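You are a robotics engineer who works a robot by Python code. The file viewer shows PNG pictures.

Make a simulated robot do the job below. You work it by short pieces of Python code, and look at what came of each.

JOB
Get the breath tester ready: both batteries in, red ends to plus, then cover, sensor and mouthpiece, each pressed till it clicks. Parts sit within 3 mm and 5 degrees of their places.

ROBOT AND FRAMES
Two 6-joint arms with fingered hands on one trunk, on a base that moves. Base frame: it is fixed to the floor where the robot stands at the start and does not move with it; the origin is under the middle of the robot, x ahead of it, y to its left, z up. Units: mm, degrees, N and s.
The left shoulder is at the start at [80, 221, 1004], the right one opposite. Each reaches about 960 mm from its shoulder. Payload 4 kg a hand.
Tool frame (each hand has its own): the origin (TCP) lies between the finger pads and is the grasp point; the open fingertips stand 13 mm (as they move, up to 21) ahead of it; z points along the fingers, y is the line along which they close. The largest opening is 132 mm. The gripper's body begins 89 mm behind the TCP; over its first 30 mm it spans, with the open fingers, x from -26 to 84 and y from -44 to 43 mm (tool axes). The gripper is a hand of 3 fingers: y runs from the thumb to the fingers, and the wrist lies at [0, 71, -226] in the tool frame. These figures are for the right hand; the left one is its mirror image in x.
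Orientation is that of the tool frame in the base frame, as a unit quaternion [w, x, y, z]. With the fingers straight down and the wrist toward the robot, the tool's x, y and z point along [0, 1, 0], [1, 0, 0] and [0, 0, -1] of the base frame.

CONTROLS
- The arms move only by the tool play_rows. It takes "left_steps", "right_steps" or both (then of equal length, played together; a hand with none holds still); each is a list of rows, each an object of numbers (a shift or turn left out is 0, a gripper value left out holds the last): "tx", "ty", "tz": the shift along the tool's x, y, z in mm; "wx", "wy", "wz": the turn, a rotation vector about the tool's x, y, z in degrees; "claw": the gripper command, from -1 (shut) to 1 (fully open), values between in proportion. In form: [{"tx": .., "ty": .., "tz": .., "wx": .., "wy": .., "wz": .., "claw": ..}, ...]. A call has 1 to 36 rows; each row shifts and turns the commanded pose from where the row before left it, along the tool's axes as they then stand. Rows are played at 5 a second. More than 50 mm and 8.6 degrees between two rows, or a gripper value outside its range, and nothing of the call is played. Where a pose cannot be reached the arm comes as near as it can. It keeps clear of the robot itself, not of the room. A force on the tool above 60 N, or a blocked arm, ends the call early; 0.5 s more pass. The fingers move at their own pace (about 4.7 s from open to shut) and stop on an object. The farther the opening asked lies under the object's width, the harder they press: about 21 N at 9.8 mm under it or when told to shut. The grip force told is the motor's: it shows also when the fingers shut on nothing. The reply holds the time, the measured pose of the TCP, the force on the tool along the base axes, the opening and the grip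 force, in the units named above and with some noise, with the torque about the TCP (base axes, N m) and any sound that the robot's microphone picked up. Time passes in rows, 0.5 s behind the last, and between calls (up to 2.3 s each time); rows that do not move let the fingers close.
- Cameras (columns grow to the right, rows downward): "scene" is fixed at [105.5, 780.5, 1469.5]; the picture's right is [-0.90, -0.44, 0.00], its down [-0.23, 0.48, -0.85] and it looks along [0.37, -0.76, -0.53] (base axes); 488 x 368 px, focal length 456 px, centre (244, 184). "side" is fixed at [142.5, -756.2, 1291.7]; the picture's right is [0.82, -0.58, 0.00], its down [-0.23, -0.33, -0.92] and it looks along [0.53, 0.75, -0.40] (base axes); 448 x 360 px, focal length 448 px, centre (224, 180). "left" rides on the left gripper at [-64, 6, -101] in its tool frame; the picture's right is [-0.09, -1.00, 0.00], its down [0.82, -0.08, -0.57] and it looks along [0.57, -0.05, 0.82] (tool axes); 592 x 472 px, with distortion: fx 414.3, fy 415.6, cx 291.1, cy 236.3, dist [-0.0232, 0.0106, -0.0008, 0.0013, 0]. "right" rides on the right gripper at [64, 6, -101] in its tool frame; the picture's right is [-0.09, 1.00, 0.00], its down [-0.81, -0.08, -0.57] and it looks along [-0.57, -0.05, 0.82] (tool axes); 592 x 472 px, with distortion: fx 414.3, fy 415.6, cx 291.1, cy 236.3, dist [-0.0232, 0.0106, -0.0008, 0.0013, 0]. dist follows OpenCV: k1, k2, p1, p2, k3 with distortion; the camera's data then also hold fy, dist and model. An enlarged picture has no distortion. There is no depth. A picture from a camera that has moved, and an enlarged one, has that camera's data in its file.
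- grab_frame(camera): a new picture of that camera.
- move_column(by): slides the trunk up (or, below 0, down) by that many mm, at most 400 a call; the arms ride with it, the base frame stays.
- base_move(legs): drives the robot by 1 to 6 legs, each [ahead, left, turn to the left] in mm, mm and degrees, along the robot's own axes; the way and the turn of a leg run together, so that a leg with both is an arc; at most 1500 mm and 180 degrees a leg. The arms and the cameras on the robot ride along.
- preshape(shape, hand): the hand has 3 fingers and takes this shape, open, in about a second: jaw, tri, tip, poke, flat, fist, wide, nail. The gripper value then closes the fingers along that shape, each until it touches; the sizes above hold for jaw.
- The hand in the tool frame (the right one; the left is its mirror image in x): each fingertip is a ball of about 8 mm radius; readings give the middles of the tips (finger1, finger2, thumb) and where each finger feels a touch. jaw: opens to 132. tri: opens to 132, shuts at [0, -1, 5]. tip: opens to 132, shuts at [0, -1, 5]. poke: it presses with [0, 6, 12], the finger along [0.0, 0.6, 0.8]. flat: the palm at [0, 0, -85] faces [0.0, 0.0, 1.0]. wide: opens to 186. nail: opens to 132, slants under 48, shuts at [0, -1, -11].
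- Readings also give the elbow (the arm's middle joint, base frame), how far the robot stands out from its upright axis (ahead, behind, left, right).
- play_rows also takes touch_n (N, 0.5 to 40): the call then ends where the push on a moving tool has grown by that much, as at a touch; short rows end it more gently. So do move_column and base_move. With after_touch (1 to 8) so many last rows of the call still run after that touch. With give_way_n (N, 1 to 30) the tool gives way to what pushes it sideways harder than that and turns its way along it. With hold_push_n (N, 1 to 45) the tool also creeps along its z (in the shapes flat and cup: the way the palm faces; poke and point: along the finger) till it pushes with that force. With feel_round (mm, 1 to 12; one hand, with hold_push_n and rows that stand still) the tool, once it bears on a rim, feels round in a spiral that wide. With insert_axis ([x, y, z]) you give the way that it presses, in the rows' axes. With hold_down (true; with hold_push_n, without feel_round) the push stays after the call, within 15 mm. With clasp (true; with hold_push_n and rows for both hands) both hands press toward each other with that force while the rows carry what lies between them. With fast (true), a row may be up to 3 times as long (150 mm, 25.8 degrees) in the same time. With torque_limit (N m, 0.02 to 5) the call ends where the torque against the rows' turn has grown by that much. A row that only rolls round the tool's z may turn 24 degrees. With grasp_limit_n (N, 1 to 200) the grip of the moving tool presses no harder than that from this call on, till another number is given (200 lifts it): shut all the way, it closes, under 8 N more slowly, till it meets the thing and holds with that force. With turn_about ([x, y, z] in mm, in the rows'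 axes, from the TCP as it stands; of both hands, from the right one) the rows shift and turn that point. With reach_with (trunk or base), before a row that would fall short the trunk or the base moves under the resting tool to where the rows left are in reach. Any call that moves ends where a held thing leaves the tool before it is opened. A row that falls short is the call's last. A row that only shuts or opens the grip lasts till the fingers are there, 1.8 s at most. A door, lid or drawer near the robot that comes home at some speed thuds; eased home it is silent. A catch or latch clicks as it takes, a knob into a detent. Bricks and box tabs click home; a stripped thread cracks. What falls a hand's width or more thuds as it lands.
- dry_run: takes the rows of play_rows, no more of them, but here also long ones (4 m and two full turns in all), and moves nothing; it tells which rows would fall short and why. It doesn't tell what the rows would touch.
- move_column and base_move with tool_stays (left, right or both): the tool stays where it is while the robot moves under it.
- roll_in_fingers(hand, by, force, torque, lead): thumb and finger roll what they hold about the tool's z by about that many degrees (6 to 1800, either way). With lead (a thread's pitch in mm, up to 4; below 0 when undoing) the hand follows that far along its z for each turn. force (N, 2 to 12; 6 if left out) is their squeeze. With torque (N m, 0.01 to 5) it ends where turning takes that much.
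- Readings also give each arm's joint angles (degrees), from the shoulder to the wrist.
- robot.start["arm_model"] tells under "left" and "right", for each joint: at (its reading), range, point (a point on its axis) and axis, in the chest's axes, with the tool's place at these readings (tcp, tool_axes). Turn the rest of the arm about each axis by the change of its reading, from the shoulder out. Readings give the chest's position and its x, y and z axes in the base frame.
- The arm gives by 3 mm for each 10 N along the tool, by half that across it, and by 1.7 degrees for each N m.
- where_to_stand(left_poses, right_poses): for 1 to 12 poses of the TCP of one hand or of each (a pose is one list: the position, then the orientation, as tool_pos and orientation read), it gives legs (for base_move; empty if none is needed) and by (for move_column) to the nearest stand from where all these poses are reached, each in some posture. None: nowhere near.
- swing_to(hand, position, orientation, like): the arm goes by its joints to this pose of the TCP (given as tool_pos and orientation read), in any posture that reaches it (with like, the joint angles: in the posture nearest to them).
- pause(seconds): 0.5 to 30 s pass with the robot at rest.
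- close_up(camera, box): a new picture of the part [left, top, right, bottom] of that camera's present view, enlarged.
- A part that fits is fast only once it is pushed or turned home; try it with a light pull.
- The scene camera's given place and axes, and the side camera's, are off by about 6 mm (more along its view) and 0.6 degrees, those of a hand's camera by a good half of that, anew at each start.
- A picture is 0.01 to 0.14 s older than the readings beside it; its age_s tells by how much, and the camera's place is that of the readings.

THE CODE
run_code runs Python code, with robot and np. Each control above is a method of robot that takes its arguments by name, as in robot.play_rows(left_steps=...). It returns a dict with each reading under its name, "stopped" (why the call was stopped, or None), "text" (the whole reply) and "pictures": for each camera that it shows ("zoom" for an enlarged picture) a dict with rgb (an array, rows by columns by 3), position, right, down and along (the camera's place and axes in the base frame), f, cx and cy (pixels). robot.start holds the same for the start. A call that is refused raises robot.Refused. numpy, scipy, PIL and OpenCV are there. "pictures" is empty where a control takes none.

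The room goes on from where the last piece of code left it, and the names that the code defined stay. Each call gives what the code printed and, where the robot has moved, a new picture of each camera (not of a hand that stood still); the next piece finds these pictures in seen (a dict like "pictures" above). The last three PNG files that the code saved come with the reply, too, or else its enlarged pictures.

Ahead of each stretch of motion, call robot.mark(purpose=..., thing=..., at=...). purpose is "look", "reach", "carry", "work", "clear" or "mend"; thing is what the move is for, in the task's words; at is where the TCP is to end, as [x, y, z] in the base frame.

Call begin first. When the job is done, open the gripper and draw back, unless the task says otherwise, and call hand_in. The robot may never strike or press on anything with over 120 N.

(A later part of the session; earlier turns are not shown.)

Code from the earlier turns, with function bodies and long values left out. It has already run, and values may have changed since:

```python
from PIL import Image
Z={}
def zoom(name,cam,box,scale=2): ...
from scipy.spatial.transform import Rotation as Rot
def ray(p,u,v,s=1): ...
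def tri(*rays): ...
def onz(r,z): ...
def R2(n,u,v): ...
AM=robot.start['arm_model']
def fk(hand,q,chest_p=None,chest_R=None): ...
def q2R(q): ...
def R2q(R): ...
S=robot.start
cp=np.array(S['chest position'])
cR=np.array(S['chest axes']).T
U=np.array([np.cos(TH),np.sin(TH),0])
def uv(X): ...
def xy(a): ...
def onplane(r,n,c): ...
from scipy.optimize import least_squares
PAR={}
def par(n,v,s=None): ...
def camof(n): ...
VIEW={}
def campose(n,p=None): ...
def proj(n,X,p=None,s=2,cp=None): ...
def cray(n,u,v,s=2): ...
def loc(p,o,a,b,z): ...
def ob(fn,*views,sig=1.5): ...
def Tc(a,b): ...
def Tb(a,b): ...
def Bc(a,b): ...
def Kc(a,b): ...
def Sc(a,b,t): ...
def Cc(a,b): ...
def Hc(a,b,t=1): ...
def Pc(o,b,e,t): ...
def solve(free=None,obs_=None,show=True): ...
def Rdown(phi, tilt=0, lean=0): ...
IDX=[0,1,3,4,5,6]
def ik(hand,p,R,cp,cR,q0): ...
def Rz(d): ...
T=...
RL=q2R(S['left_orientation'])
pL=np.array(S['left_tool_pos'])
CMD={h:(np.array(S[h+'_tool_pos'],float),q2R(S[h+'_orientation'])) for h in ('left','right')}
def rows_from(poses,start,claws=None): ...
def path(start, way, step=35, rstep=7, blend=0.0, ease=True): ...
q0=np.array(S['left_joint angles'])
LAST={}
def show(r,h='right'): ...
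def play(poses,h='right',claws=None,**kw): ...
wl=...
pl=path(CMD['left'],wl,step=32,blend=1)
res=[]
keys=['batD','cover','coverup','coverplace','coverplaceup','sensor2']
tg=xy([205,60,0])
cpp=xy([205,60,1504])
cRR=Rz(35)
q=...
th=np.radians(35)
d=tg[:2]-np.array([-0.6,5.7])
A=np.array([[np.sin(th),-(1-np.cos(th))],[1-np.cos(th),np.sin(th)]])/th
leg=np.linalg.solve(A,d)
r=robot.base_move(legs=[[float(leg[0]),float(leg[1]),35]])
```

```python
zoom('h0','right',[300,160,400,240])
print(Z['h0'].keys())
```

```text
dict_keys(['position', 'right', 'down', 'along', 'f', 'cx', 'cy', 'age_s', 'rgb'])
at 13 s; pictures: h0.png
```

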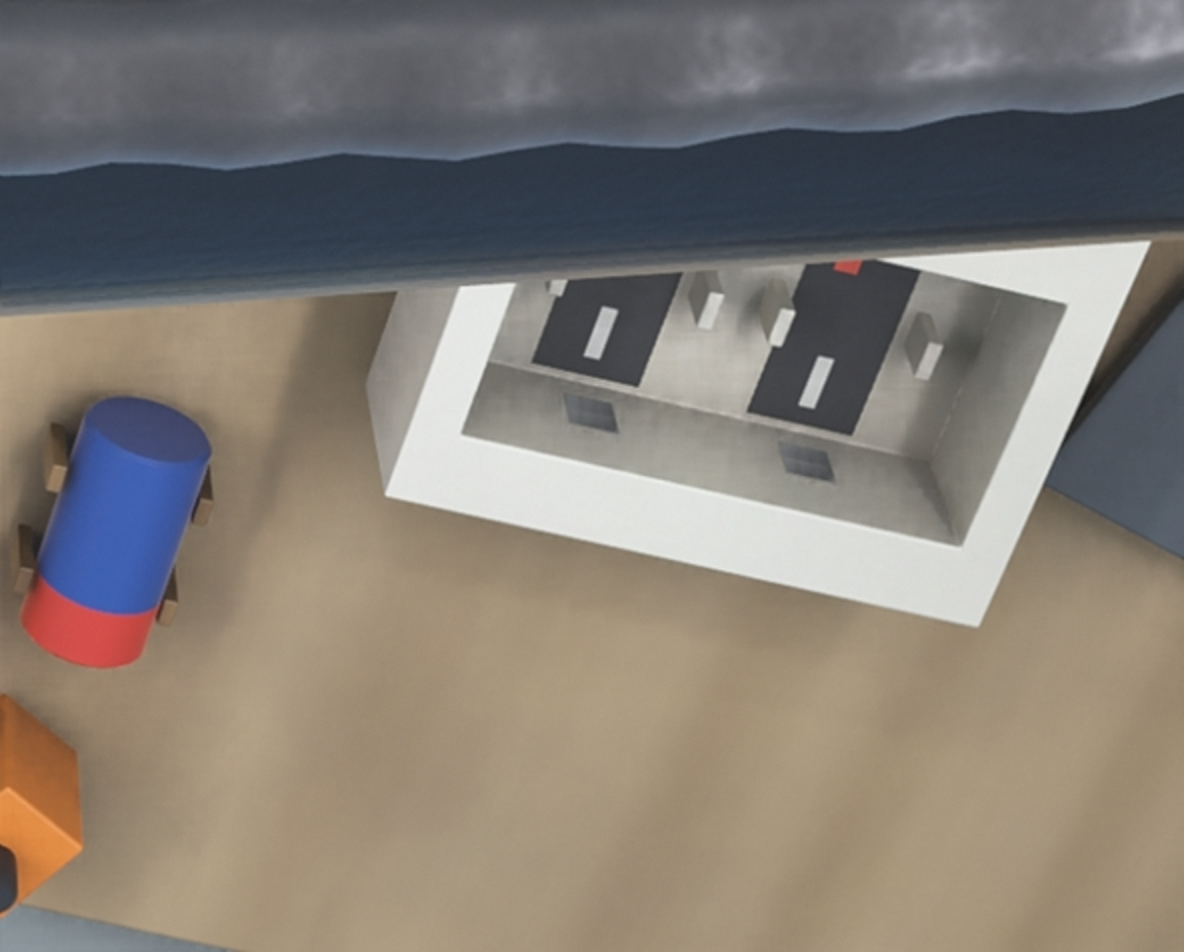

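```python
cp=np.array(LAST['chest position']); cR=np.array(LAST['chest axes']).T
for h in CMD: CMD[h]=(np.array(LAST[h+'_tool_pos'],float),q2R(LAST[h+'_orientation']))
qs=np.array(LAST['right_joint angles'])
for a,phi,tilt in [([670,-440,980],180,0),([670,-440,980],160,0),([670,-440,980],145,0),([680,-420,980],145,0),([665,-484,835],0,0),([665,-484,835],0,15),([665,-484,835],0,-15),([665,-484,890],-45,0),([700,-450,900],-45,0),([700,-450,900],-45,10),([700,-450,900],-45,-10)]:
    q,e=ik('right',xy(a),Rdown(phi,tilt),cp,cR,[60,20,0,70,20,-70,120 if phi>90 else 0]); print(a,phi,tilt,q.round(0),round(e,1))
qg,_=ik('right',xy([680,-430,980]),Rdown(170),cp,cR,[60,20,0,70,20,-70,120])
lo=np.array([r_[0] for r_ in AM['right']['range']])[IDX]; hi=np.array([r_[1] for r_ in AM['right']['range']])[IDX]
ts=np.linspace(0,1,25)
def qpath(c,ts=ts):
    Q=qs[None]+ts[:,None]*(qg-qs)[None]
    B=np.stack([np.sin(np.pi*k*ts) for k in (1,2,3)],1)
    Q[:,IDX]+=B@c.reshape(3,6); return Q
def cost(c):
    Q=qpath(c); F=[fk('right',q,cp,cR) for q in Q]
    ps=np.array([f[0] for f in F]); Rs=Rot.from_matrix([f[1] for f in F])
    return np.concatenate([np.diff(ps,axis=0).ravel()/40,np.degrees((Rs[1:]*Rs[:-1].inv()).as_rotvec()).ravel()/10,np.diff(Q,axis=0).ravel()/15,
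       np.maximum(0,Q[:,IDX]-hi+6).ravel(),np.maximum(0,lo+6-Q[:,IDX]).ravel()])
s=least_squares(cost,np.zeros(18),max_nfev=15)
Q=qpath(s.x)
a0=CMD['right'][0]; a1=xy([680,-430,980]); dd=(a1-a0)/np.linalg.norm(a1-a0)
for q in Q:
    p,R,pts=fk('right',q,cp,cR); print(q.round(0),uv(p).round(0),'z',uv(R[:,2]),'off',np.linalg.norm(np.cross(p-a0,dd)).round(0))
```

```text
[670, -440, 980] 180 0 [ 71.   3.   0. 105.  31. -82. 131.] 0.0
[670, -440, 980] 160 0 [ 68.   1.   0. 108.  19. -74. 151.] 0.0
[670, -440, 980] 145 0 [ 66.   0.   0. 109.   8. -70. 168.] 0.0
[680, -420, 980] 145 0 [ 62.  -1.   0. 110.   6. -70. 172.] 0.0
[665, -484, 835] 0 0 [  62.   27.    0.   48.  -27. -105.  -43.] 0.0
[665, -484, 835] 0 15 [  58.   44.    0.   12.  -32. -100.  -32.] 9.0
[665, -484, 835] 0 -15 [ 67.  17.   0.  65. -19. -99. -48.] 0.0
[665, -484, 890] -45 0 [  67.   28.    0.   56.   -3. -124.   -4.] 0.0
[700, -450, 900] -45 0 [  62.   27.    0.   59.    1. -126.    2.] 0.0
[700, -450, 900] -45 10 [  62.   38.    0.   38.    1. -126.    2.] 0.0
[700, -450, 900] -45 -10 [  62.   19.    0.   72.    1. -121.    2.] 0.0
[  2.  79.   0. 130.   2. 110.  -1.] [ 515.  -83. 1563.] z [ 0.  0. -1.] off 3.0
[  2.  72.   0. 133.  10. 109.   2.] [ 524. -111. 1535.] z [-0.06 -0.13 -0.99] off 10.0
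[  2.  64.   0. 135.  17. 108.   6.] [ 533. -139. 1510.] z [-0.11 -0.27 -0.96] off 21.0
[  2.  56.   0. 137.  25. 107.  11.] [ 544. -166. 1487.] z [-0.15 -0.4  -0.9 ] off 32.0
[  2.  47.   0. 138.  33. 106.  16.] [ 558. -191. 1466.] z [-0.16 -0.53 -0.83] off 43.0
[  2.  38.   0. 139.  40. 104.  21.] [ 573. -214. 1445.] z [-0.16 -0.64 -0.75] off 54.0
[  2.  29.   0. 139.  47. 102.  28.] [ 590. -235. 1423.] z [-0.14 -0.74 -0.65] off 63.0
[  2.  19.   0. 139.  53.  99.  35.] [ 608. -254. 1398.] z [-0.1  -0.83 -0.55] off 71.0
[  4.  10.   0. 138.  59.  95.  43.] [ 624. -273. 1372.] z [-0.05 -0.89 -0.46] off 78.0
[  6.   1.   0. 137.  63.  90.  51.] [ 637. -293. 1343.] z [ 0.02 -0.93 -0.37] off 82.0
[  9.  -7.   0. 136.  67.  84.  59.] [ 647. -314. 1313.] z [ 0.1  -0.95 -0.3 ] off 85.0
[ 13. -14.   0. 134.  69.  76.  68.] [ 653. -335. 1283.] z [ 0.19 -0.95 -0.26] off 86.0
[ 19. -20.   0. 133.  70.  67.  76.] [ 656. -354. 1254.] z [ 0.27 -0.93 -0.24] off 85.0
[ 25. -25.   0. 132.  70.  56.  84.] [ 659. -370. 1227.] z [ 0.36 -0.9  -0.24] off 83.0
[ 33. -28.   0. 130.  68.  45.  91.] [ 663. -382. 1201.] z [ 0.44 -0.86 -0.27] off 79.0
[ 40. -29.   0. 129.  65.  32.  98.] [ 669. -391. 1175.] z [ 0.51 -0.8  -0.32] off 74.0
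[ 47. -29.   0. 128.  62.  19. 104.] [ 677. -398. 1148.] z [ 0.56 -0.73 -0.39] off 68.0
[ 54. -28.   0. 126.  58.   6. 110.] [ 684. -404. 1120.] z [ 0.59 -0.66 -0.47] off 61.0
[ 60. -26.   0. 124.  53.  -7. 115.] [ 690. -411. 1090.] z [ 0.59 -0.57 -0.57] off 52.0
[ 64. -23.   0. 122.  48. -20. 120.] [ 694. -416. 1061.] z [ 0.56 -0.48 -0.68] off 43.0
[ 67. -18.   0. 120.  43. -33. 125.] [ 694. -422. 1032.] z [ 0.49 -0.38 -0.78] off 32.0
[ 69. -14.   0. 117.  39. -44. 129.] [ 693. -426. 1008.] z [ 0.4  -0.28 -0.87] off 22.0
[ 69.  -9.   0. 114.  34. -56. 134.] [ 690. -428.  991.] z [ 0.29 -0.18 -0.94] off 13.0
[ 69.  -3.   0. 110.  29. -66. 138.] [ 686. -429.  981.] z [ 0.15 -0.09 -0.98] off 6.0
[ 68.   2.   0. 107.  24. -77. 143.] [ 680. -430.  980.] z [-0.  0. -1.] off 0.0
at 13 s; pictures: none, as the robot has not moved
```

```python
a=[678,-425,975]
qg,_=ik('right',xy(a),Rdown(180),cp,cR,[60,20,0,70,20,-70,120])
robot.mark(purpose='reach',thing='first battery',at=list(map(float,xy([667,-385,832]))))
try:
    r=robot.swing_to(hand='right',position=list(map(float,xy(a))),orientation=R2q(Rdown(180)),like=list(map(float,qg)))
    CMD['right']=(xy(a),Rdown(180)); show(r); print(r['text'])
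except robot.Refused as e: print('refused',e)
```

```text
t 20.0 stopped None uv [ 677.94 -426.52  974.4 ]
  wrist_force [0.3, 0.1, -0.2]; torque [0.01, 0.0, -0.03]; gripper_width 131.7; grasp_force 0.1; fingertips [[11.6, 73.5, 5.3], [-12.4, 74.3, 4.4], [0.0, -74.8, 4.3]]; joint angles [68.8, 2.4, 0.0, 105.6, 29.9, -80.9, 132.8]
time: 20.0
left_tool_pos: [357.6, 467.5, 993.7]
left_orientation: [0.232, 0.429, 0.813, 0.319]
left_wrist_force: [0.2, -0.2, 0.6]
left_torque: [-0.04, 0.02, 0.02]
left_gripper_width: 132.1
left_grasp_force: 0.1
left_shape: jaw
left_fingertips: [[-12.0, 74.1, 5.0], [12.2, 74.0, 5.1], [0.2, -75.6, 4.9]]
left_joint angles: [-0.4, -35.5, 0.0, 135.7, 6.3, -94.3, -1.9]
left_elbow: [-33.7, 229.3, 1173.0]
right_tool_pos: [770.4, -219.1, 974.4]
right_orientation: [-0.001, 0.801, -0.599, -0.001]
right_wrist_force: [0.3, 0.1, -0.2]
right_torque: [0.01, 0.0, -0.03]
right_gripper_width: 131.7
right_grasp_force: 0.1
right_shape: jaw
right_fingertips: [[11.6, 73.5, 5.3], [-12.4, 74.3, 4.4], [0.0, -74.8, 4.3]]
right_joint angles: [68.8, 2.4, 0.0, 105.6, 29.9, -80.9, 132.8]
right_elbow: [420.9, -57.4, 1131.2]
trunk travel left (down, up): [-757.0, 83.0]
robot x, y, heading: [183.1, 109.9, 35.5]
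stands out: [417.0, 290.0, 292.0, 694.0]
chest position: [184.1, 109.9, 1503.9]
chest axes: [[0.8151, 0.5793, -0.0005], [-0.5793, 0.8151, 0.0007], [0.0009, -0.0003, 1.0]]
at 20 s; pictures: scene, right, side
```

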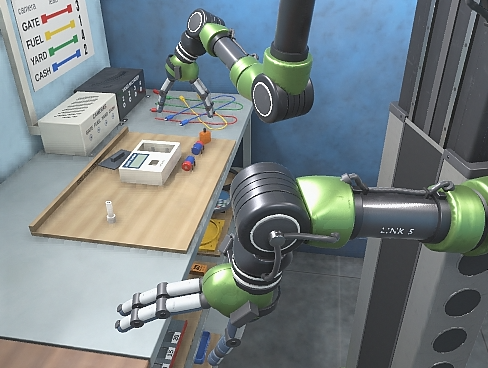

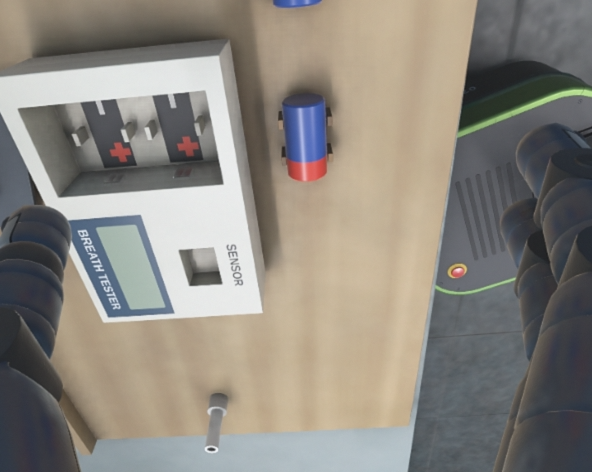

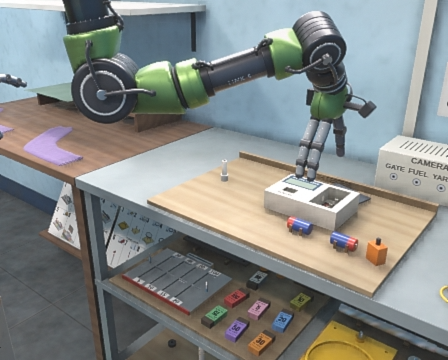

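```python
ST={}
def hz(name,box,view):
    r=robot.close_up(camera='right',box=box); p=r['pictures']['zoom']; Z[name]=p; VIEW[name]=view; ST[name]=r
    if f'{view}_t0' not in PAR:
        for i in range(3): par(f'{view}_t{i}',0,.3); par(f'{view}_r{i}',0,.06)
    im=Image.fromarray(p['rgb']); im.resize((im.width*2,im.height*2),Image.BICUBIC).save(name+'.png')
    print(name,p['position'],p['along'].round(4).tolist(),p['f'],p['cx'],p['cy'],r.get('right_tool_pos'))
hz('h1a',[0,25,250,224],'v1')
hz('h1b',[85,190,275,341],'v1')
hz('h1c',[235,80,375,192],'v1')
```

```text
h1a [ 783.4 -282.4 1075.3] [-0.1104, 0.5668, -0.8164] 965.4 687.9 500.4 None
h1b [ 783.4 -282.4 1075.3] [-0.1104, 0.5668, -0.8164] 1278.7 641.6 147.0 None
h1c [ 783.4 -282.4 1075.3] [-0.1104, 0.5668, -0.8164] 1746.5 237.5 660.4 None
at 20 s; pictures: h1a.png, h1b.png, h1c.png
```

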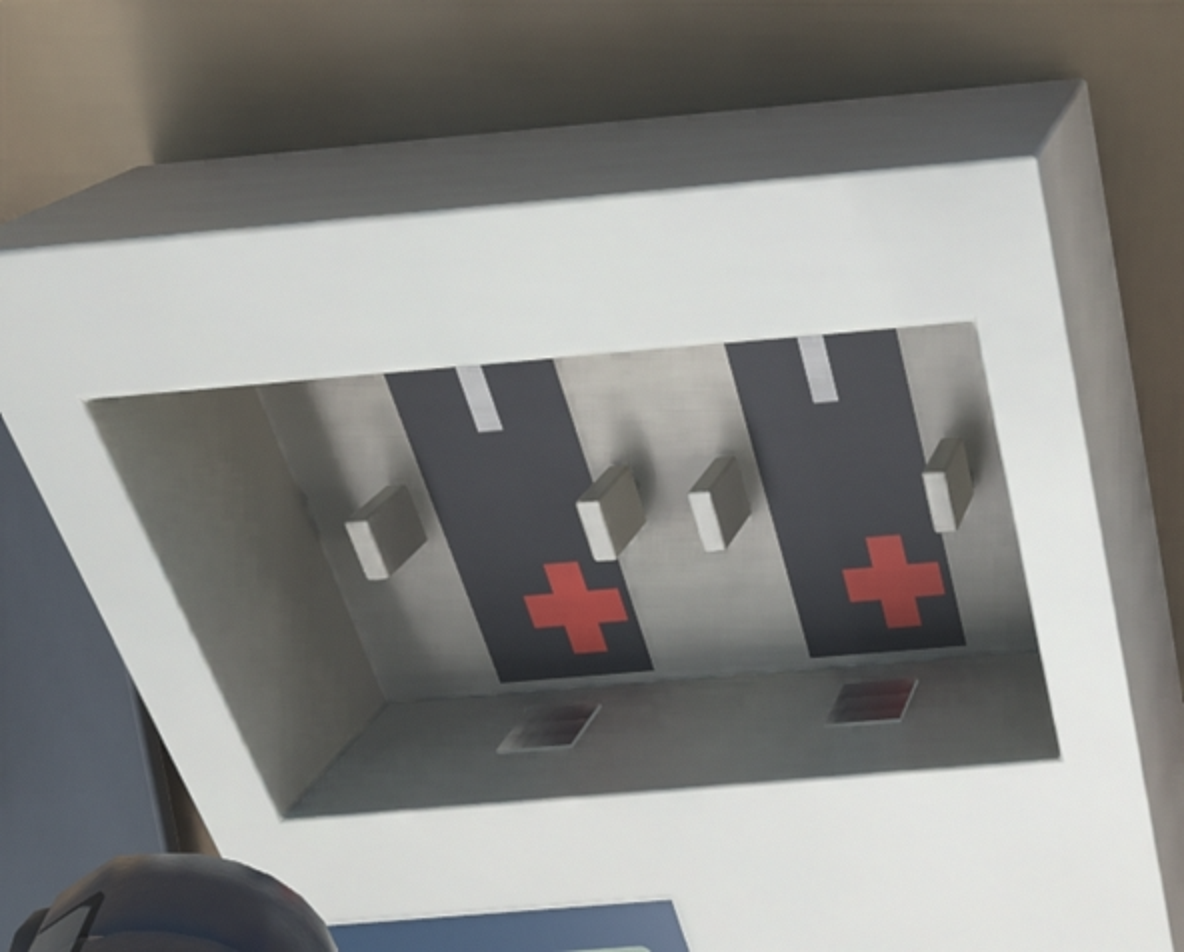

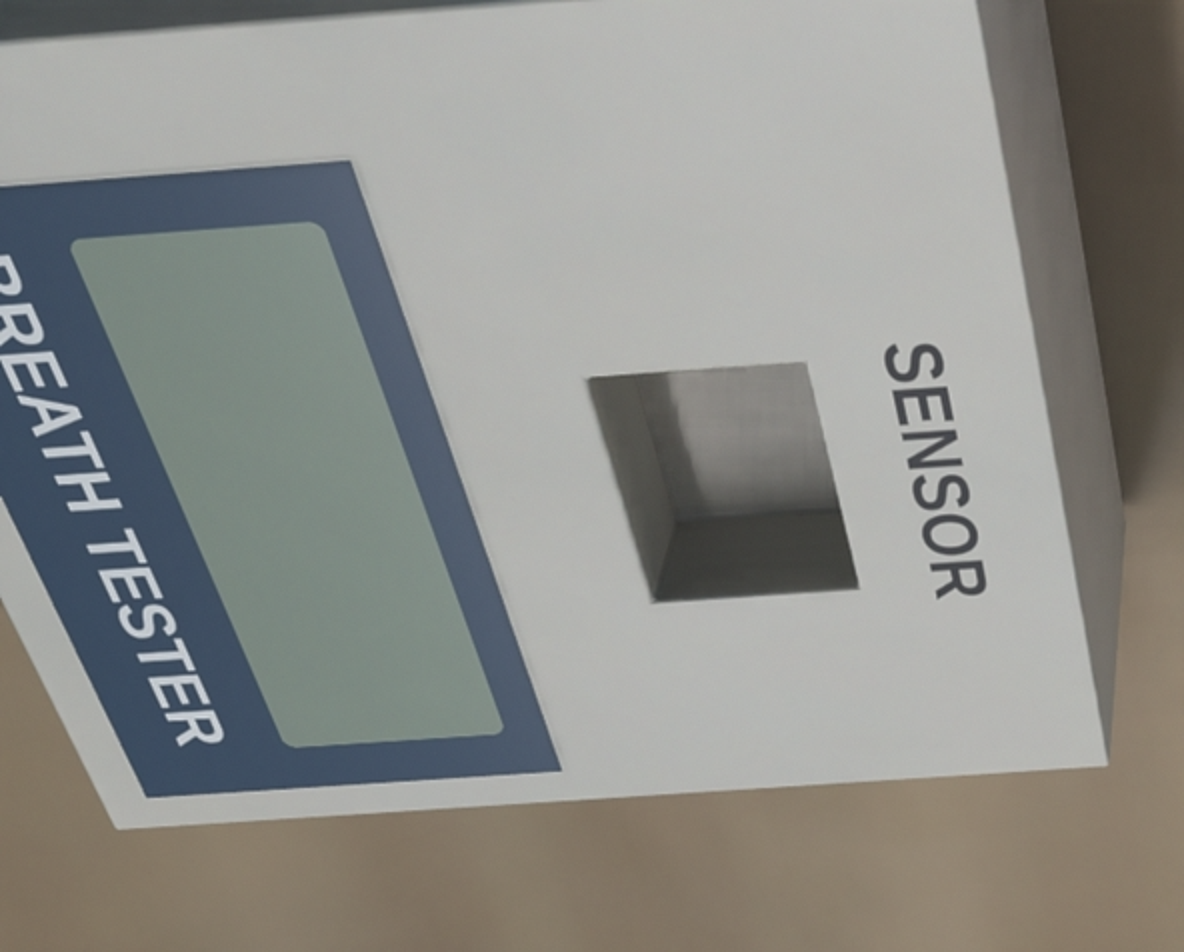

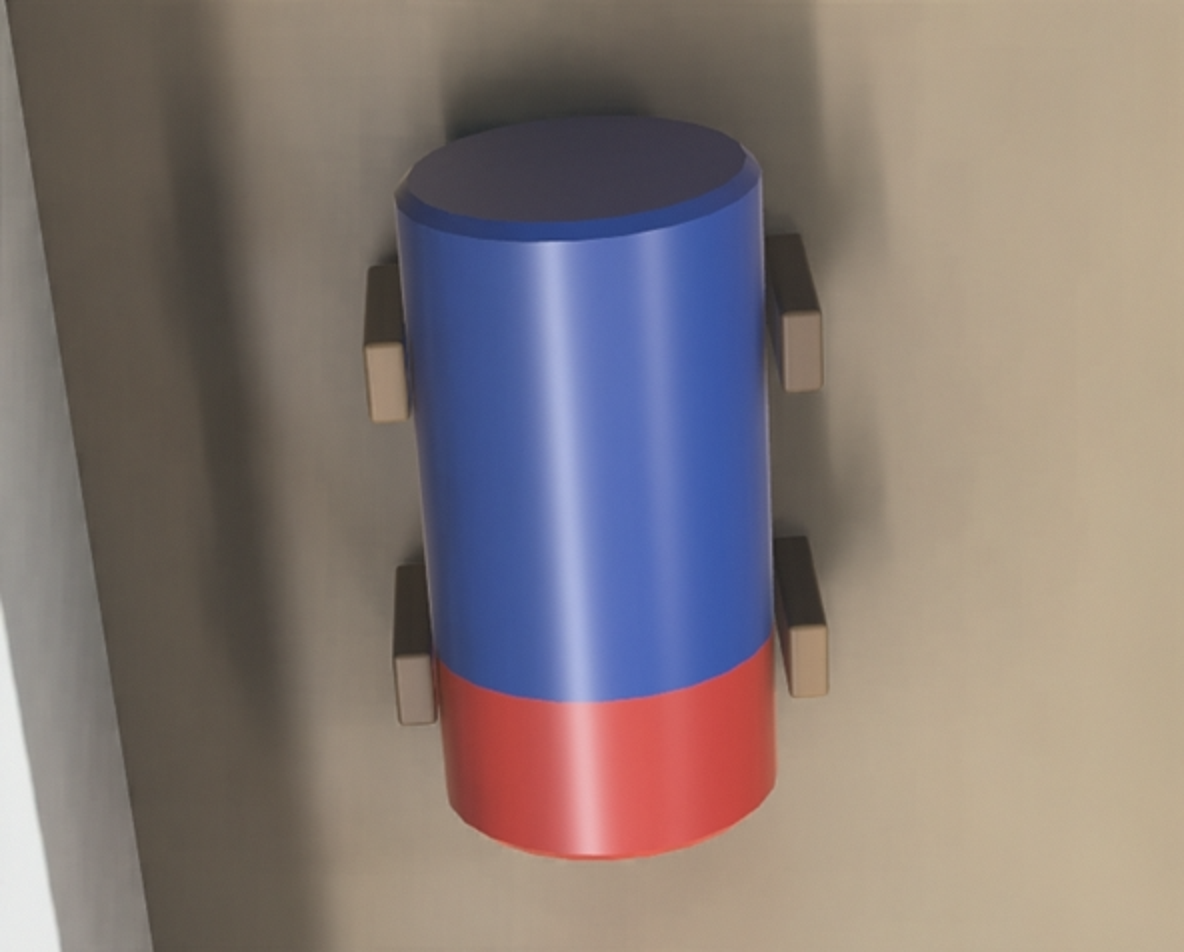

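```python
zoom('scF1','scene',[148,70,226,129])
zoom('siF1','side',[285,130,357,188])
hz('h1d',[165,380,270,464],'v1')
TIP1=dict(LAST)
def tipsw(r): return np.array(r['right_tool_pos'])+np.array(r['right_fingertips'])@q2R(r['right_orientation']).T
print(proj('scF1',tipsw(TIP1)),proj('siF1',tipsw(TIP1)))
```

```text
h1d [ 783.4 -282.4 1075.3] [-0.1104, 0.5668, -0.8164] 2307.6 710.1 -800.8 None
[[797.47 538.99]
 [776.71 577.25]
 [145.56 513.83]] [[345.27 624.49]
 [195.86 579.45]
 [706.5  316.3 ]]
at 20 s; pictures: scF1.png, siF1.png, h1d.png
```

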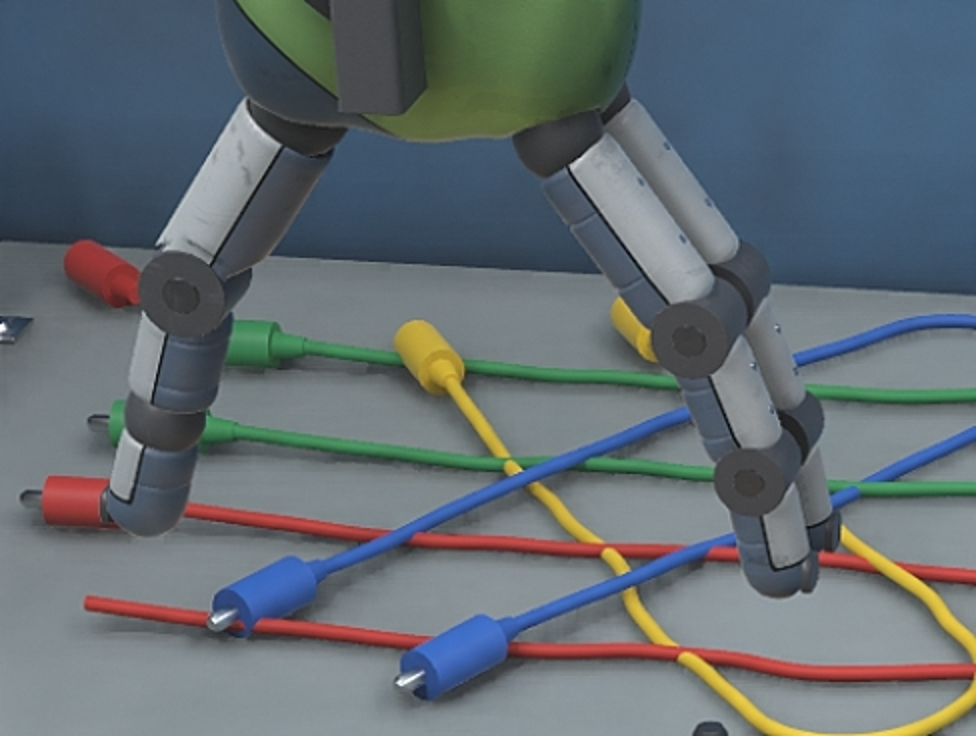

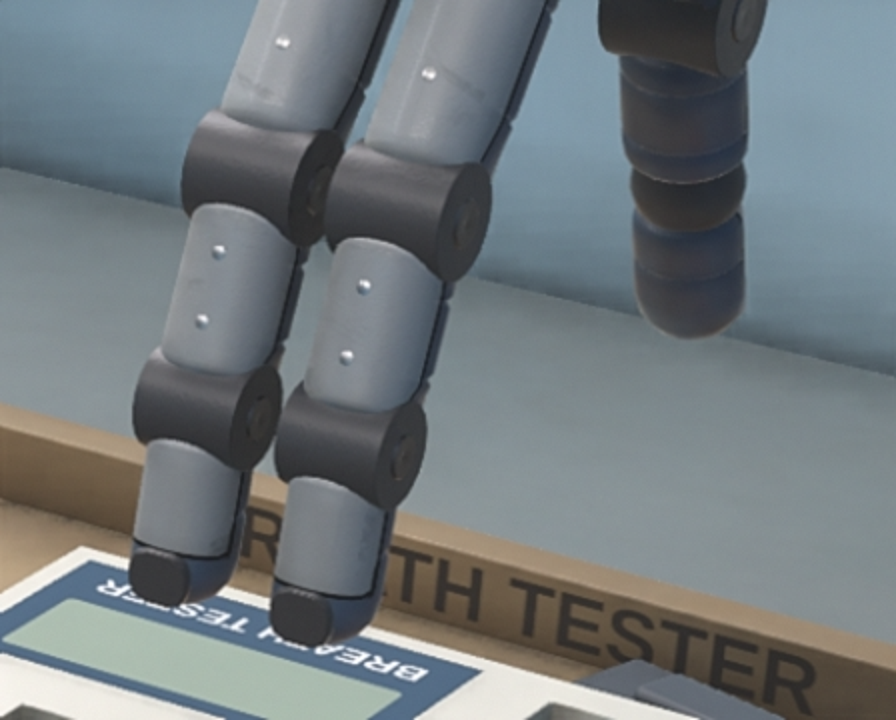

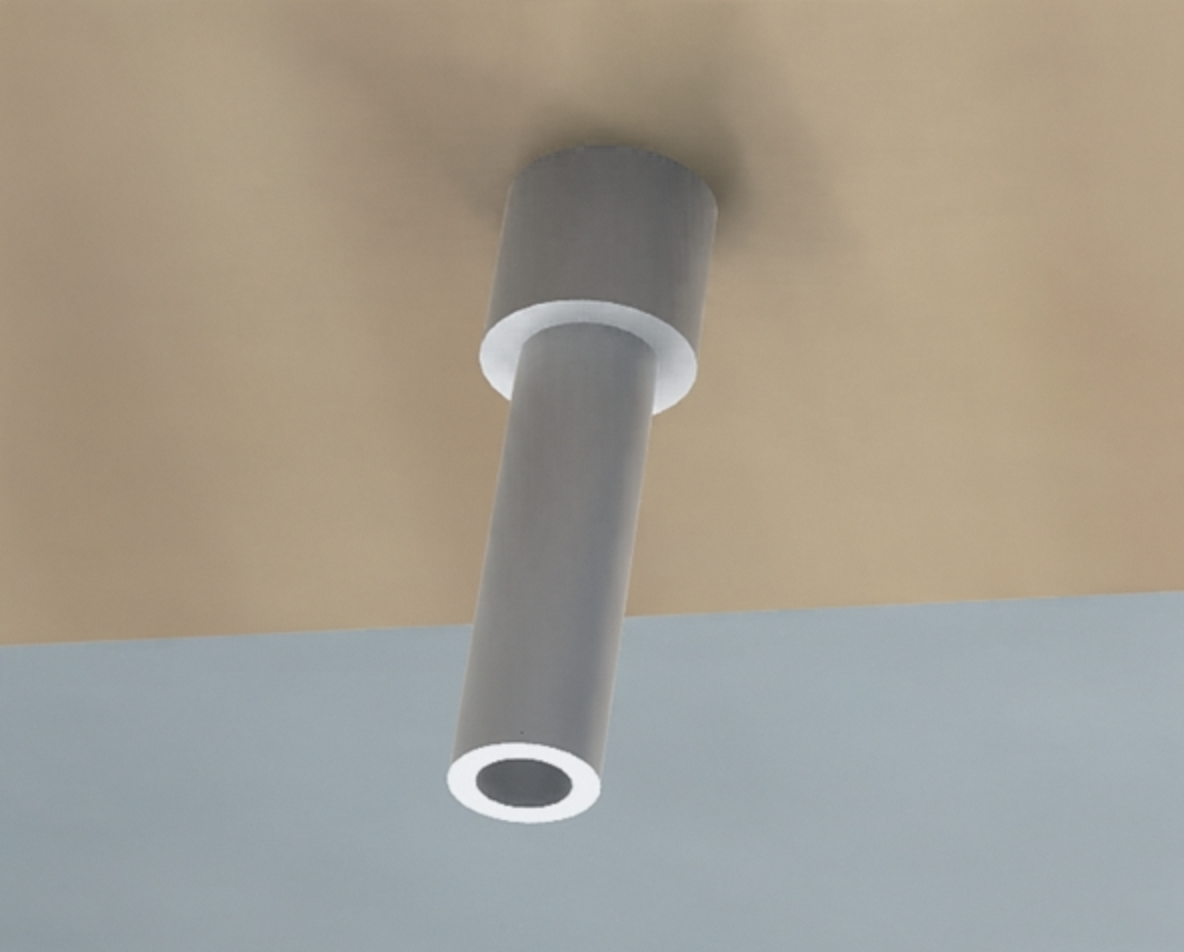

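```python
VIEW['h0']='v0'
for i in range(3): par(f'v0_t{i}',0,.3); par(f'v0_r{i}',0,.06)
ob(Tc(-1,-1),('h0',386,495),('h1a',1036,156)); ob(Tc(1,-1),('h0',979,626))
ob(Bc(-1,-1),('h0',462,434),('h1a',975,321)); ob(Bc(1,-1),('h0',961,546),('h1a',84,400)); ob(Bc(1,1),('h0',1067,304),('h1a',282,820)); ob(Bc(-1,1),('h1a',1061,758))
ob(Tb(-1,-1),('h1a',1086,79),sig=2); ob(Tb(1,-1),('h1a',136,166),sig=3)
ob(Tc(1,1),('h1b',117,829)); ob(Tc(-1,1),('h1b',1108,765))
ob(Kc(1,-1),('h1b',585,378)); ob(Kc(-1,-1),('h1b',807,362)); ob(Kc(1,1),('h1b',651,603)); ob(Kc(-1,1),('h1b',860,589))
for n,v in dict(Kd=20,Bd=33,slot=22,clw=15,clh=14,pc=15.5,plus=14,Mc=18).items(): par(n,v,50)
ob(lambda p: loc(p,'T',p['Ku']+p['Kw'],p['Kv']+p['Kl'],p['zb']+p['Th']-p['Kd']),('h1b',676,521),sig=3)
ob(lambda p: loc(p,'T',p['Bw'],p['Bv']+p['Bl'],p['zb']+p['Th']-p['Bd']),('h1a',386,701),('si1',438,357),sig=3)
def Cl(a,b): return lambda p: loc(p,'T',a*p['slot']+b*p['clw'],p['Bv'],p['zb']+p['Th']-p['Bd']+p['clh'])
ob(Cl(1,1),('h1a',366,550),('si1',534,358),('h0',928,361)); ob(Cl(1,-1),('h1a',597,531),('si1',467,413),('h0',782,327)); ob(Cl(-1,1),('h1a',707,521),('si1',434,440),('h0',710,311)); ob(Cl(-1,-1),('h1a',940,502))
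def Pt(o,a,b): return lambda p: loc(p,o,a*p['pc'],b*p['pl'],p['zb']+p['ph'])
ob(Pt('A',1,-1),('h1c',387,382),('sc2',276,552),sig=2); ob(Pt('A',1,1),('h1c',415,689),sig=2); ob(Pt('A',-1,-1),('h1c',803,351),('sc2',414,565),sig=2); ob(Pt('A',-1,1),('h1c',809,660),('sc2',383,620),sig=2)
ob(lambda p: loc(p,'A',0,-p['bl'],p['zb']+p['bz']),('h1c',577,168),sig=4)
ob(lambda p: xy([p['Mu'],p['Mv'],p['zb']+p['Mh']]),('h1d',524,783),sig=2)
ob(lambda p: xy([p['Mu'],p['Mv'],p['zb']+p['Mc']]),('h1d',588,362),sig=3)
ob(lambda p: xy([p['Mu'],p['Mv'],p['zb']]),('h1d',612,204),sig=4)
def Lc(a,b): return lambda p: loc(p,'T',p['Lu']+a*p['Lw'],p['Lv']+b*p['Ll'],p['zb']+p['Th']+p['Lz'])
for n,v in dict(Lu=30,Lv=40,Lw=24,Ll=42).items(): par(n,v,50)
par('Lz',.3,.5)
ob(Lc(-1,-1),('h1b',350,160),('h1a',673,900),('sc1',487,296),('si3',657,293)); ob(Lc(-1,1),('h1b',562,771),('sc1',355,475),('si3',296,186)); ob(Lc(1,1),('h1b',146,798),('sc1',140,458),('si3',416,114)); ob(Lc(1,-1),('sc1',285,280),('si3',772,214))
tw=tipsw(TIP1)
def const(X): return lambda p: X
ob(const(tw[2]),('scF1',146,497),('siF1',691,284),sig=3); ob(const(tw[1]),('scF1',778,563),('siF1',186,555),sig=4); ob(const(tw[0]),('siF1',328,594),sig=4)
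solve()
hz('h1e',[0,185,120,281],'v1'); hz('h1f',[432,110,592,238],'v1')
print(proj('h1e',tw),proj('h1f',tw))
```

```text
rms 0.7386670757216197
scene_t0=0.05±3.03; scene_r0=0.28±0.07; scene_t1=2.36±1.80; scene_r1=0.06±0.13; scene_t2=2.96±3.36; scene_r2=0.34±0.10; side_t0=-1.31±2.07; side_r0=-0.21±0.06; side_t1=2.80±1.13; side_r1=0.66±0.13; side_t2=6.35±2.53; side_r2=0.04±0.08; hand_t0=2.04±0.72; hand_r0=0.10±0.07; hand_t1=-1.39±0.59; hand_r1=0.16±0.09; hand_t2=2.15±0.65; hand_r2=0.13±0.13; zb=812.79±0.57; Tu=768.88±0.53; Tv=-363.20±0.45; Ta=-0.53±0.13; Th=46.46±0.21; Tw=59.63±0.16; Tl=87.57±0.25; Bw=49.84±0.13; Bl=26.67±0.09; Bv=-44.94±0.17; Ku=-23.85±0.12; Kv=41.91±0.16; Kw=11.66±0.08; Kl=15.68±0.10; Tf=3.03±0.35; Su=659.46±0.64; Sv=-555.93±0.56; Sa=-30.26±0.48; Sw=10.37±0.14; Sl=14.74±0.14; Sh=34.97±0.21; Sn=13.97±0.32; Mu=782.28±0.82; Mv=-105.60±0.98; Mh=54.80±0.31; Cu=886.35±0.79; Cv=-394.74±0.69; Ca=-15.76±0.31; Cw=30.86±0.39; Cl=53.98±0.40; Cz=7.37±0.41; Hw=5.84±0.27; Hl=24.48±0.27; Hz=21.34±0.39; Au=669.18±0.47; Av=-390.11±0.39; Aa=-1.01±0.24; Du=667.17±0.58; Dv=-489.57±0.47; Da=-0.73±0.55; bz=12.87±0.30; bl=24.37±0.31; pw=16.47±0.25; pl=11.97±0.07; pt=2.76±0.10; ph=16.97±0.18; v1_t0=0.10±0.30; v1_r0=-0.03±0.05; v1_t1=0.02±0.29; v1_r1=0.06±0.06; v1_t2=0.02±0.30; v1_r2=-0.00±0.05; v0_t0=-0.07±0.30; v0_r0=0.03±0.05; v0_t1=-0.04±0.30; v0_r1=-0.05±0.06; v0_t2=-0.00±0.30; v0_r2=0.01±0.06; Kd=13.90±0.54; Bd=32.61±0.52; slot=21.96±0.10; clw=14.85±0.09; clh=12.67±0.52; pc=14.88±0.08; plus=14.00±50.00; Mc=15.87±0.41; Lu=28.96±0.15; Lv=39.78±0.17; Lw=24.93±0.11; Ll=42.34±0.15; Lz=0.63±0.14
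outlier sc2 [580. 139.] [-10.42  -2.5 ]
outlier si2 [430. 367.] [4.77 0.03]
h1e [ 783.4 -282.4 1075.3] [-0.1104, 0.5668, -0.8164] 1999.4 1422.2 253.2 None
h1f [ 783.4 -282.4 1075.3] [-0.1104, 0.5668, -0.8164] 1514.6 -515.9 466.2 None
[[5357.19 -297.42]
 [5194.78  428.84]
 [ 395.46  493.27]] [[  871.7    323.48]
 [  748.68   873.64]
 [-2886.94   922.45]]
at 20 s; pictures: h1e.png, h1f.png
```

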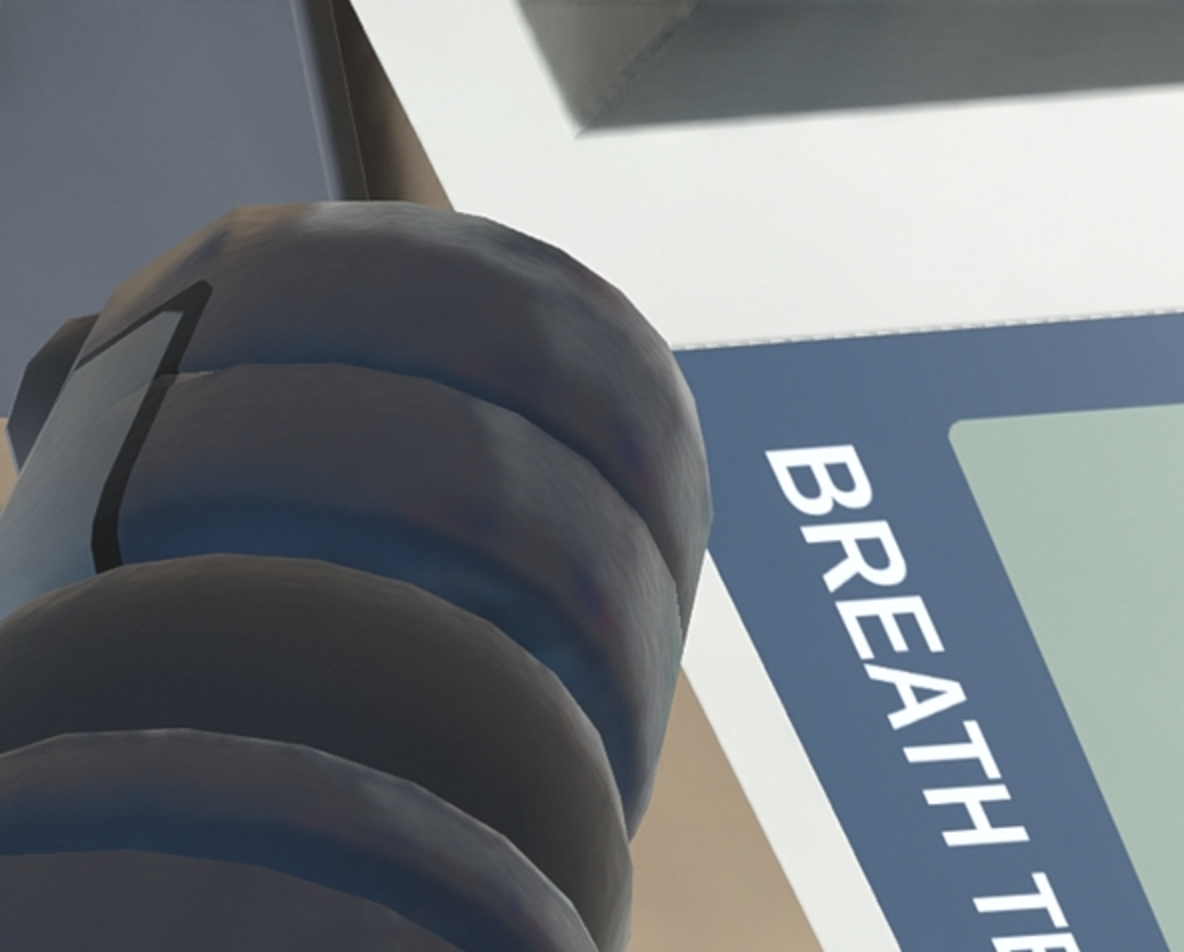

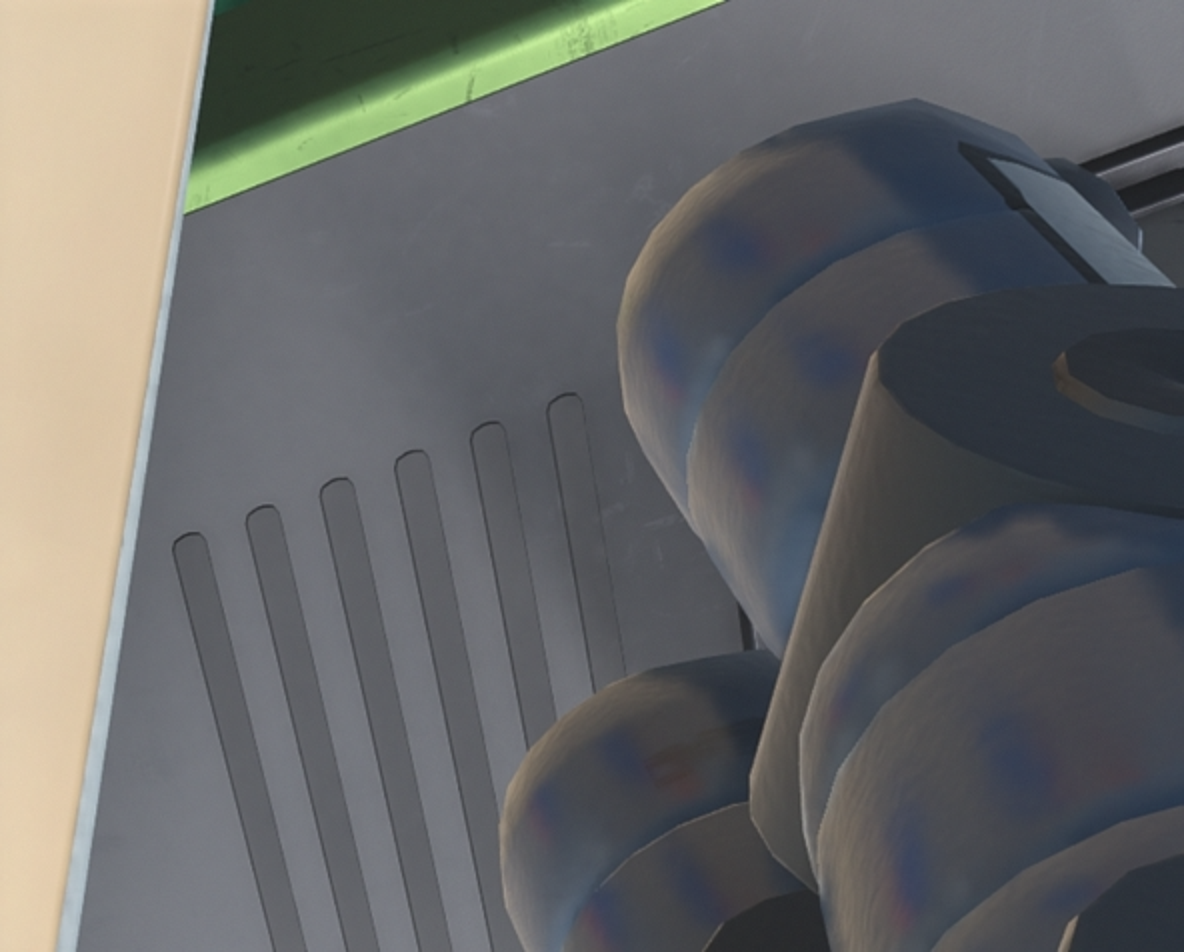

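```python
r=robot.preshape(shape='tip',hand='right'); show(r); print(r['text'])
print(robot.dry_run(right_steps=[{'claw':-0.6}])['text'])
```

```text
t 20.9 stopped None uv [ 678.35 -424.04  974.7 ]
  wrist_force [0.2, 0.4, 0.1]; torque [0.02, -0.01, -0.02]; gripper_width 131.7; grasp_force 0.1; fingertips [[11.6, 73.5, 5.3], [-12.4, 74.3, 4.4], [0.0, -74.8, 4.3]]; joint angles [68.8, 2.3, 0.0, 105.8, 29.9, -81.0, 132.9]
time: 20.9
left_tool_pos: [357.6, 467.5, 993.7]
left_orientation: [0.232, 0.429, 0.813, 0.319]
left_wrist_force: [-0.6, 0.7, 0.0]
left_torque: [0.02, -0.03, -0.02]
left_gripper_width: 132.1
left_grasp_force: 0.0
left_shape: jaw
left_fingertips: [[-12.0, 74.1, 5.0], [12.2, 74.0, 5.1], [0.2, -75.6, 4.9]]
left_joint angles: [-0.4, -35.5, 0.0, 135.7, 6.3, -94.3, -1.9]
left_elbow: [-33.7, 229.3, 1173.0]
right_tool_pos: [770.1, -216.6, 974.7]
right_orientation: [-0.001, 0.801, -0.599, -0.001]
right_wrist_force: [0.2, 0.4, 0.1]
right_torque: [0.02, -0.01, -0.02]
right_gripper_width: 131.7
right_grasp_force: 0.1
right_shape: tip
right_fingertips: [[11.6, 73.5, 5.3], [-12.4, 74.3, 4.4], [0.0, -74.8, 4.3]]
right_joint angles: [68.8, 2.3, 0.0, 105.8, 29.9, -81.0, 132.9]
right_elbow: [419.8, -52.4, 1131.4]
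trunk travel left (down, up): [-757.0, 83.0]
robot x, y, heading: [183.1, 109.9, 35.5]
stands out: [417.0, 290.0, 292.0, 693.0]
chest position: [184.1, 109.9, 1503.9]
chest axes: [[0.8151, 0.5793, -0.0005], [-0.5793, 0.8151, 0.0008], [0.0009, -0.0003, 1.0]]
every row is in reach
right fingertips at the last pose, as now bent (base frame): [[702.0, -250.0, 970.0], [696.0, -227.0, 970.0], [842.0, -197.0, 971.0]]
at 21 s; pictures: scene, side
```

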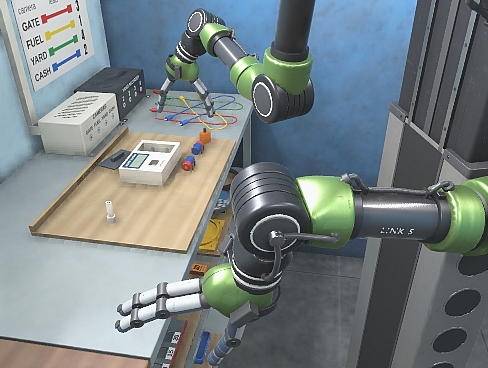

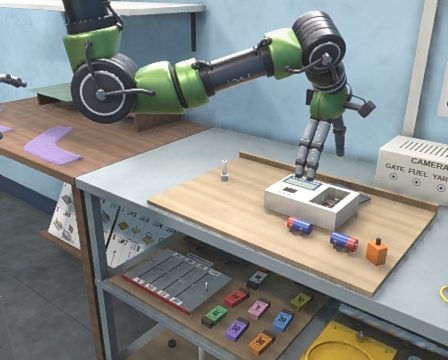

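```python
def cl(w): return w/66.-1
def go(way,w=None,step=35,rstep=7.5,blend=0.8,**kw):
    pl=path(CMD['right'],[(xy(a),R) for a,R in way],step=step,rstep=rstep,blend=blend)
    return play(pl,claws=None if w is None else [cl(w)]*len(pl),**kw)
r=go([([669,-392,895],Rdown(179))],w=36,step=6)
```

```text
t 24.6 stopped None uv [ 668.43 -392.06  894.6 ]
  wrist_force [0.8, 0.2, 0.0]; torque [0.0, 0.0, 0.01]; gripper_width 35.6; grasp_force 0.1; fingertips [[11.8, 25.6, 5.2], [-12.1, 26.1, 5.3], [-0.1, -26.8, 4.1]]; joint angles [66.1, -3.8, 0.0, 99.1, 29.8, -67.9, 129.3]
  * right joints allow a turn about the tool's z of [30.0, -80.0]
at 25 s; pictures: scene, right, side
```

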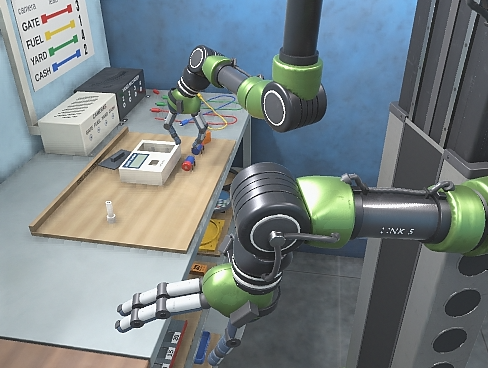

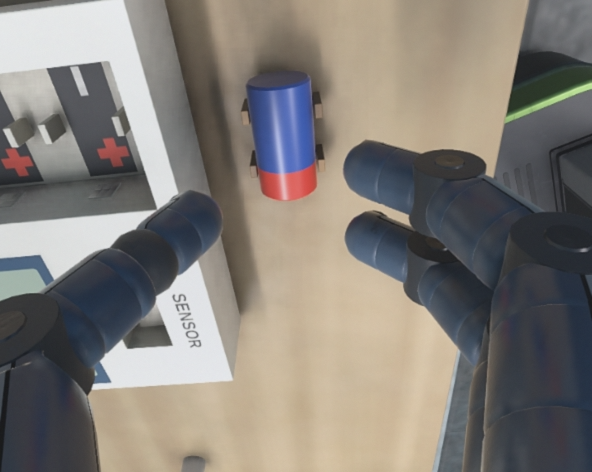

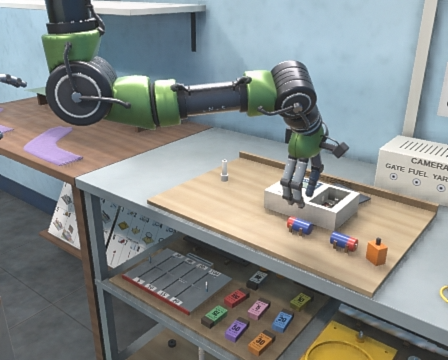

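```python
TIP2=dict(LAST)
zoom('scF2','scene',[145,100,235,168])
zoom('siF2','side',[262,150,352,222])
hz('h2a',[205,60,385,204],'v2')
tw=tipsw(TIP2)
print(proj('scF2',tw),proj('siF2',tw),proj('h2a',tw))
print([proj('h2a',Pt('A',a,b)(PAR))[0] for a in (1,-1) for b in (-1,1)])
```

```text
h2a [ 763.3 -252.2  996.1] [-0.0981, 0.5618, -0.8215] 1356.8 283.7 579.7 None
[[568.16 455.41]
 [545.2  497.19]
 [361.4  456.66]] [[391.88 544.86]
 [285.68 512.44]
 [468.96 435.57]] [[1105.1   736.86]
 [1104.67 1193.91]
 [ -60.87 1082.8 ]]
[array([267.4 , 392.08]), array([323.61, 745.17]), array([751.87, 346.76]), array([771.77, 706.28])]
at 25 s; pictures: scF2.png, siF2.png, h2a.png
```

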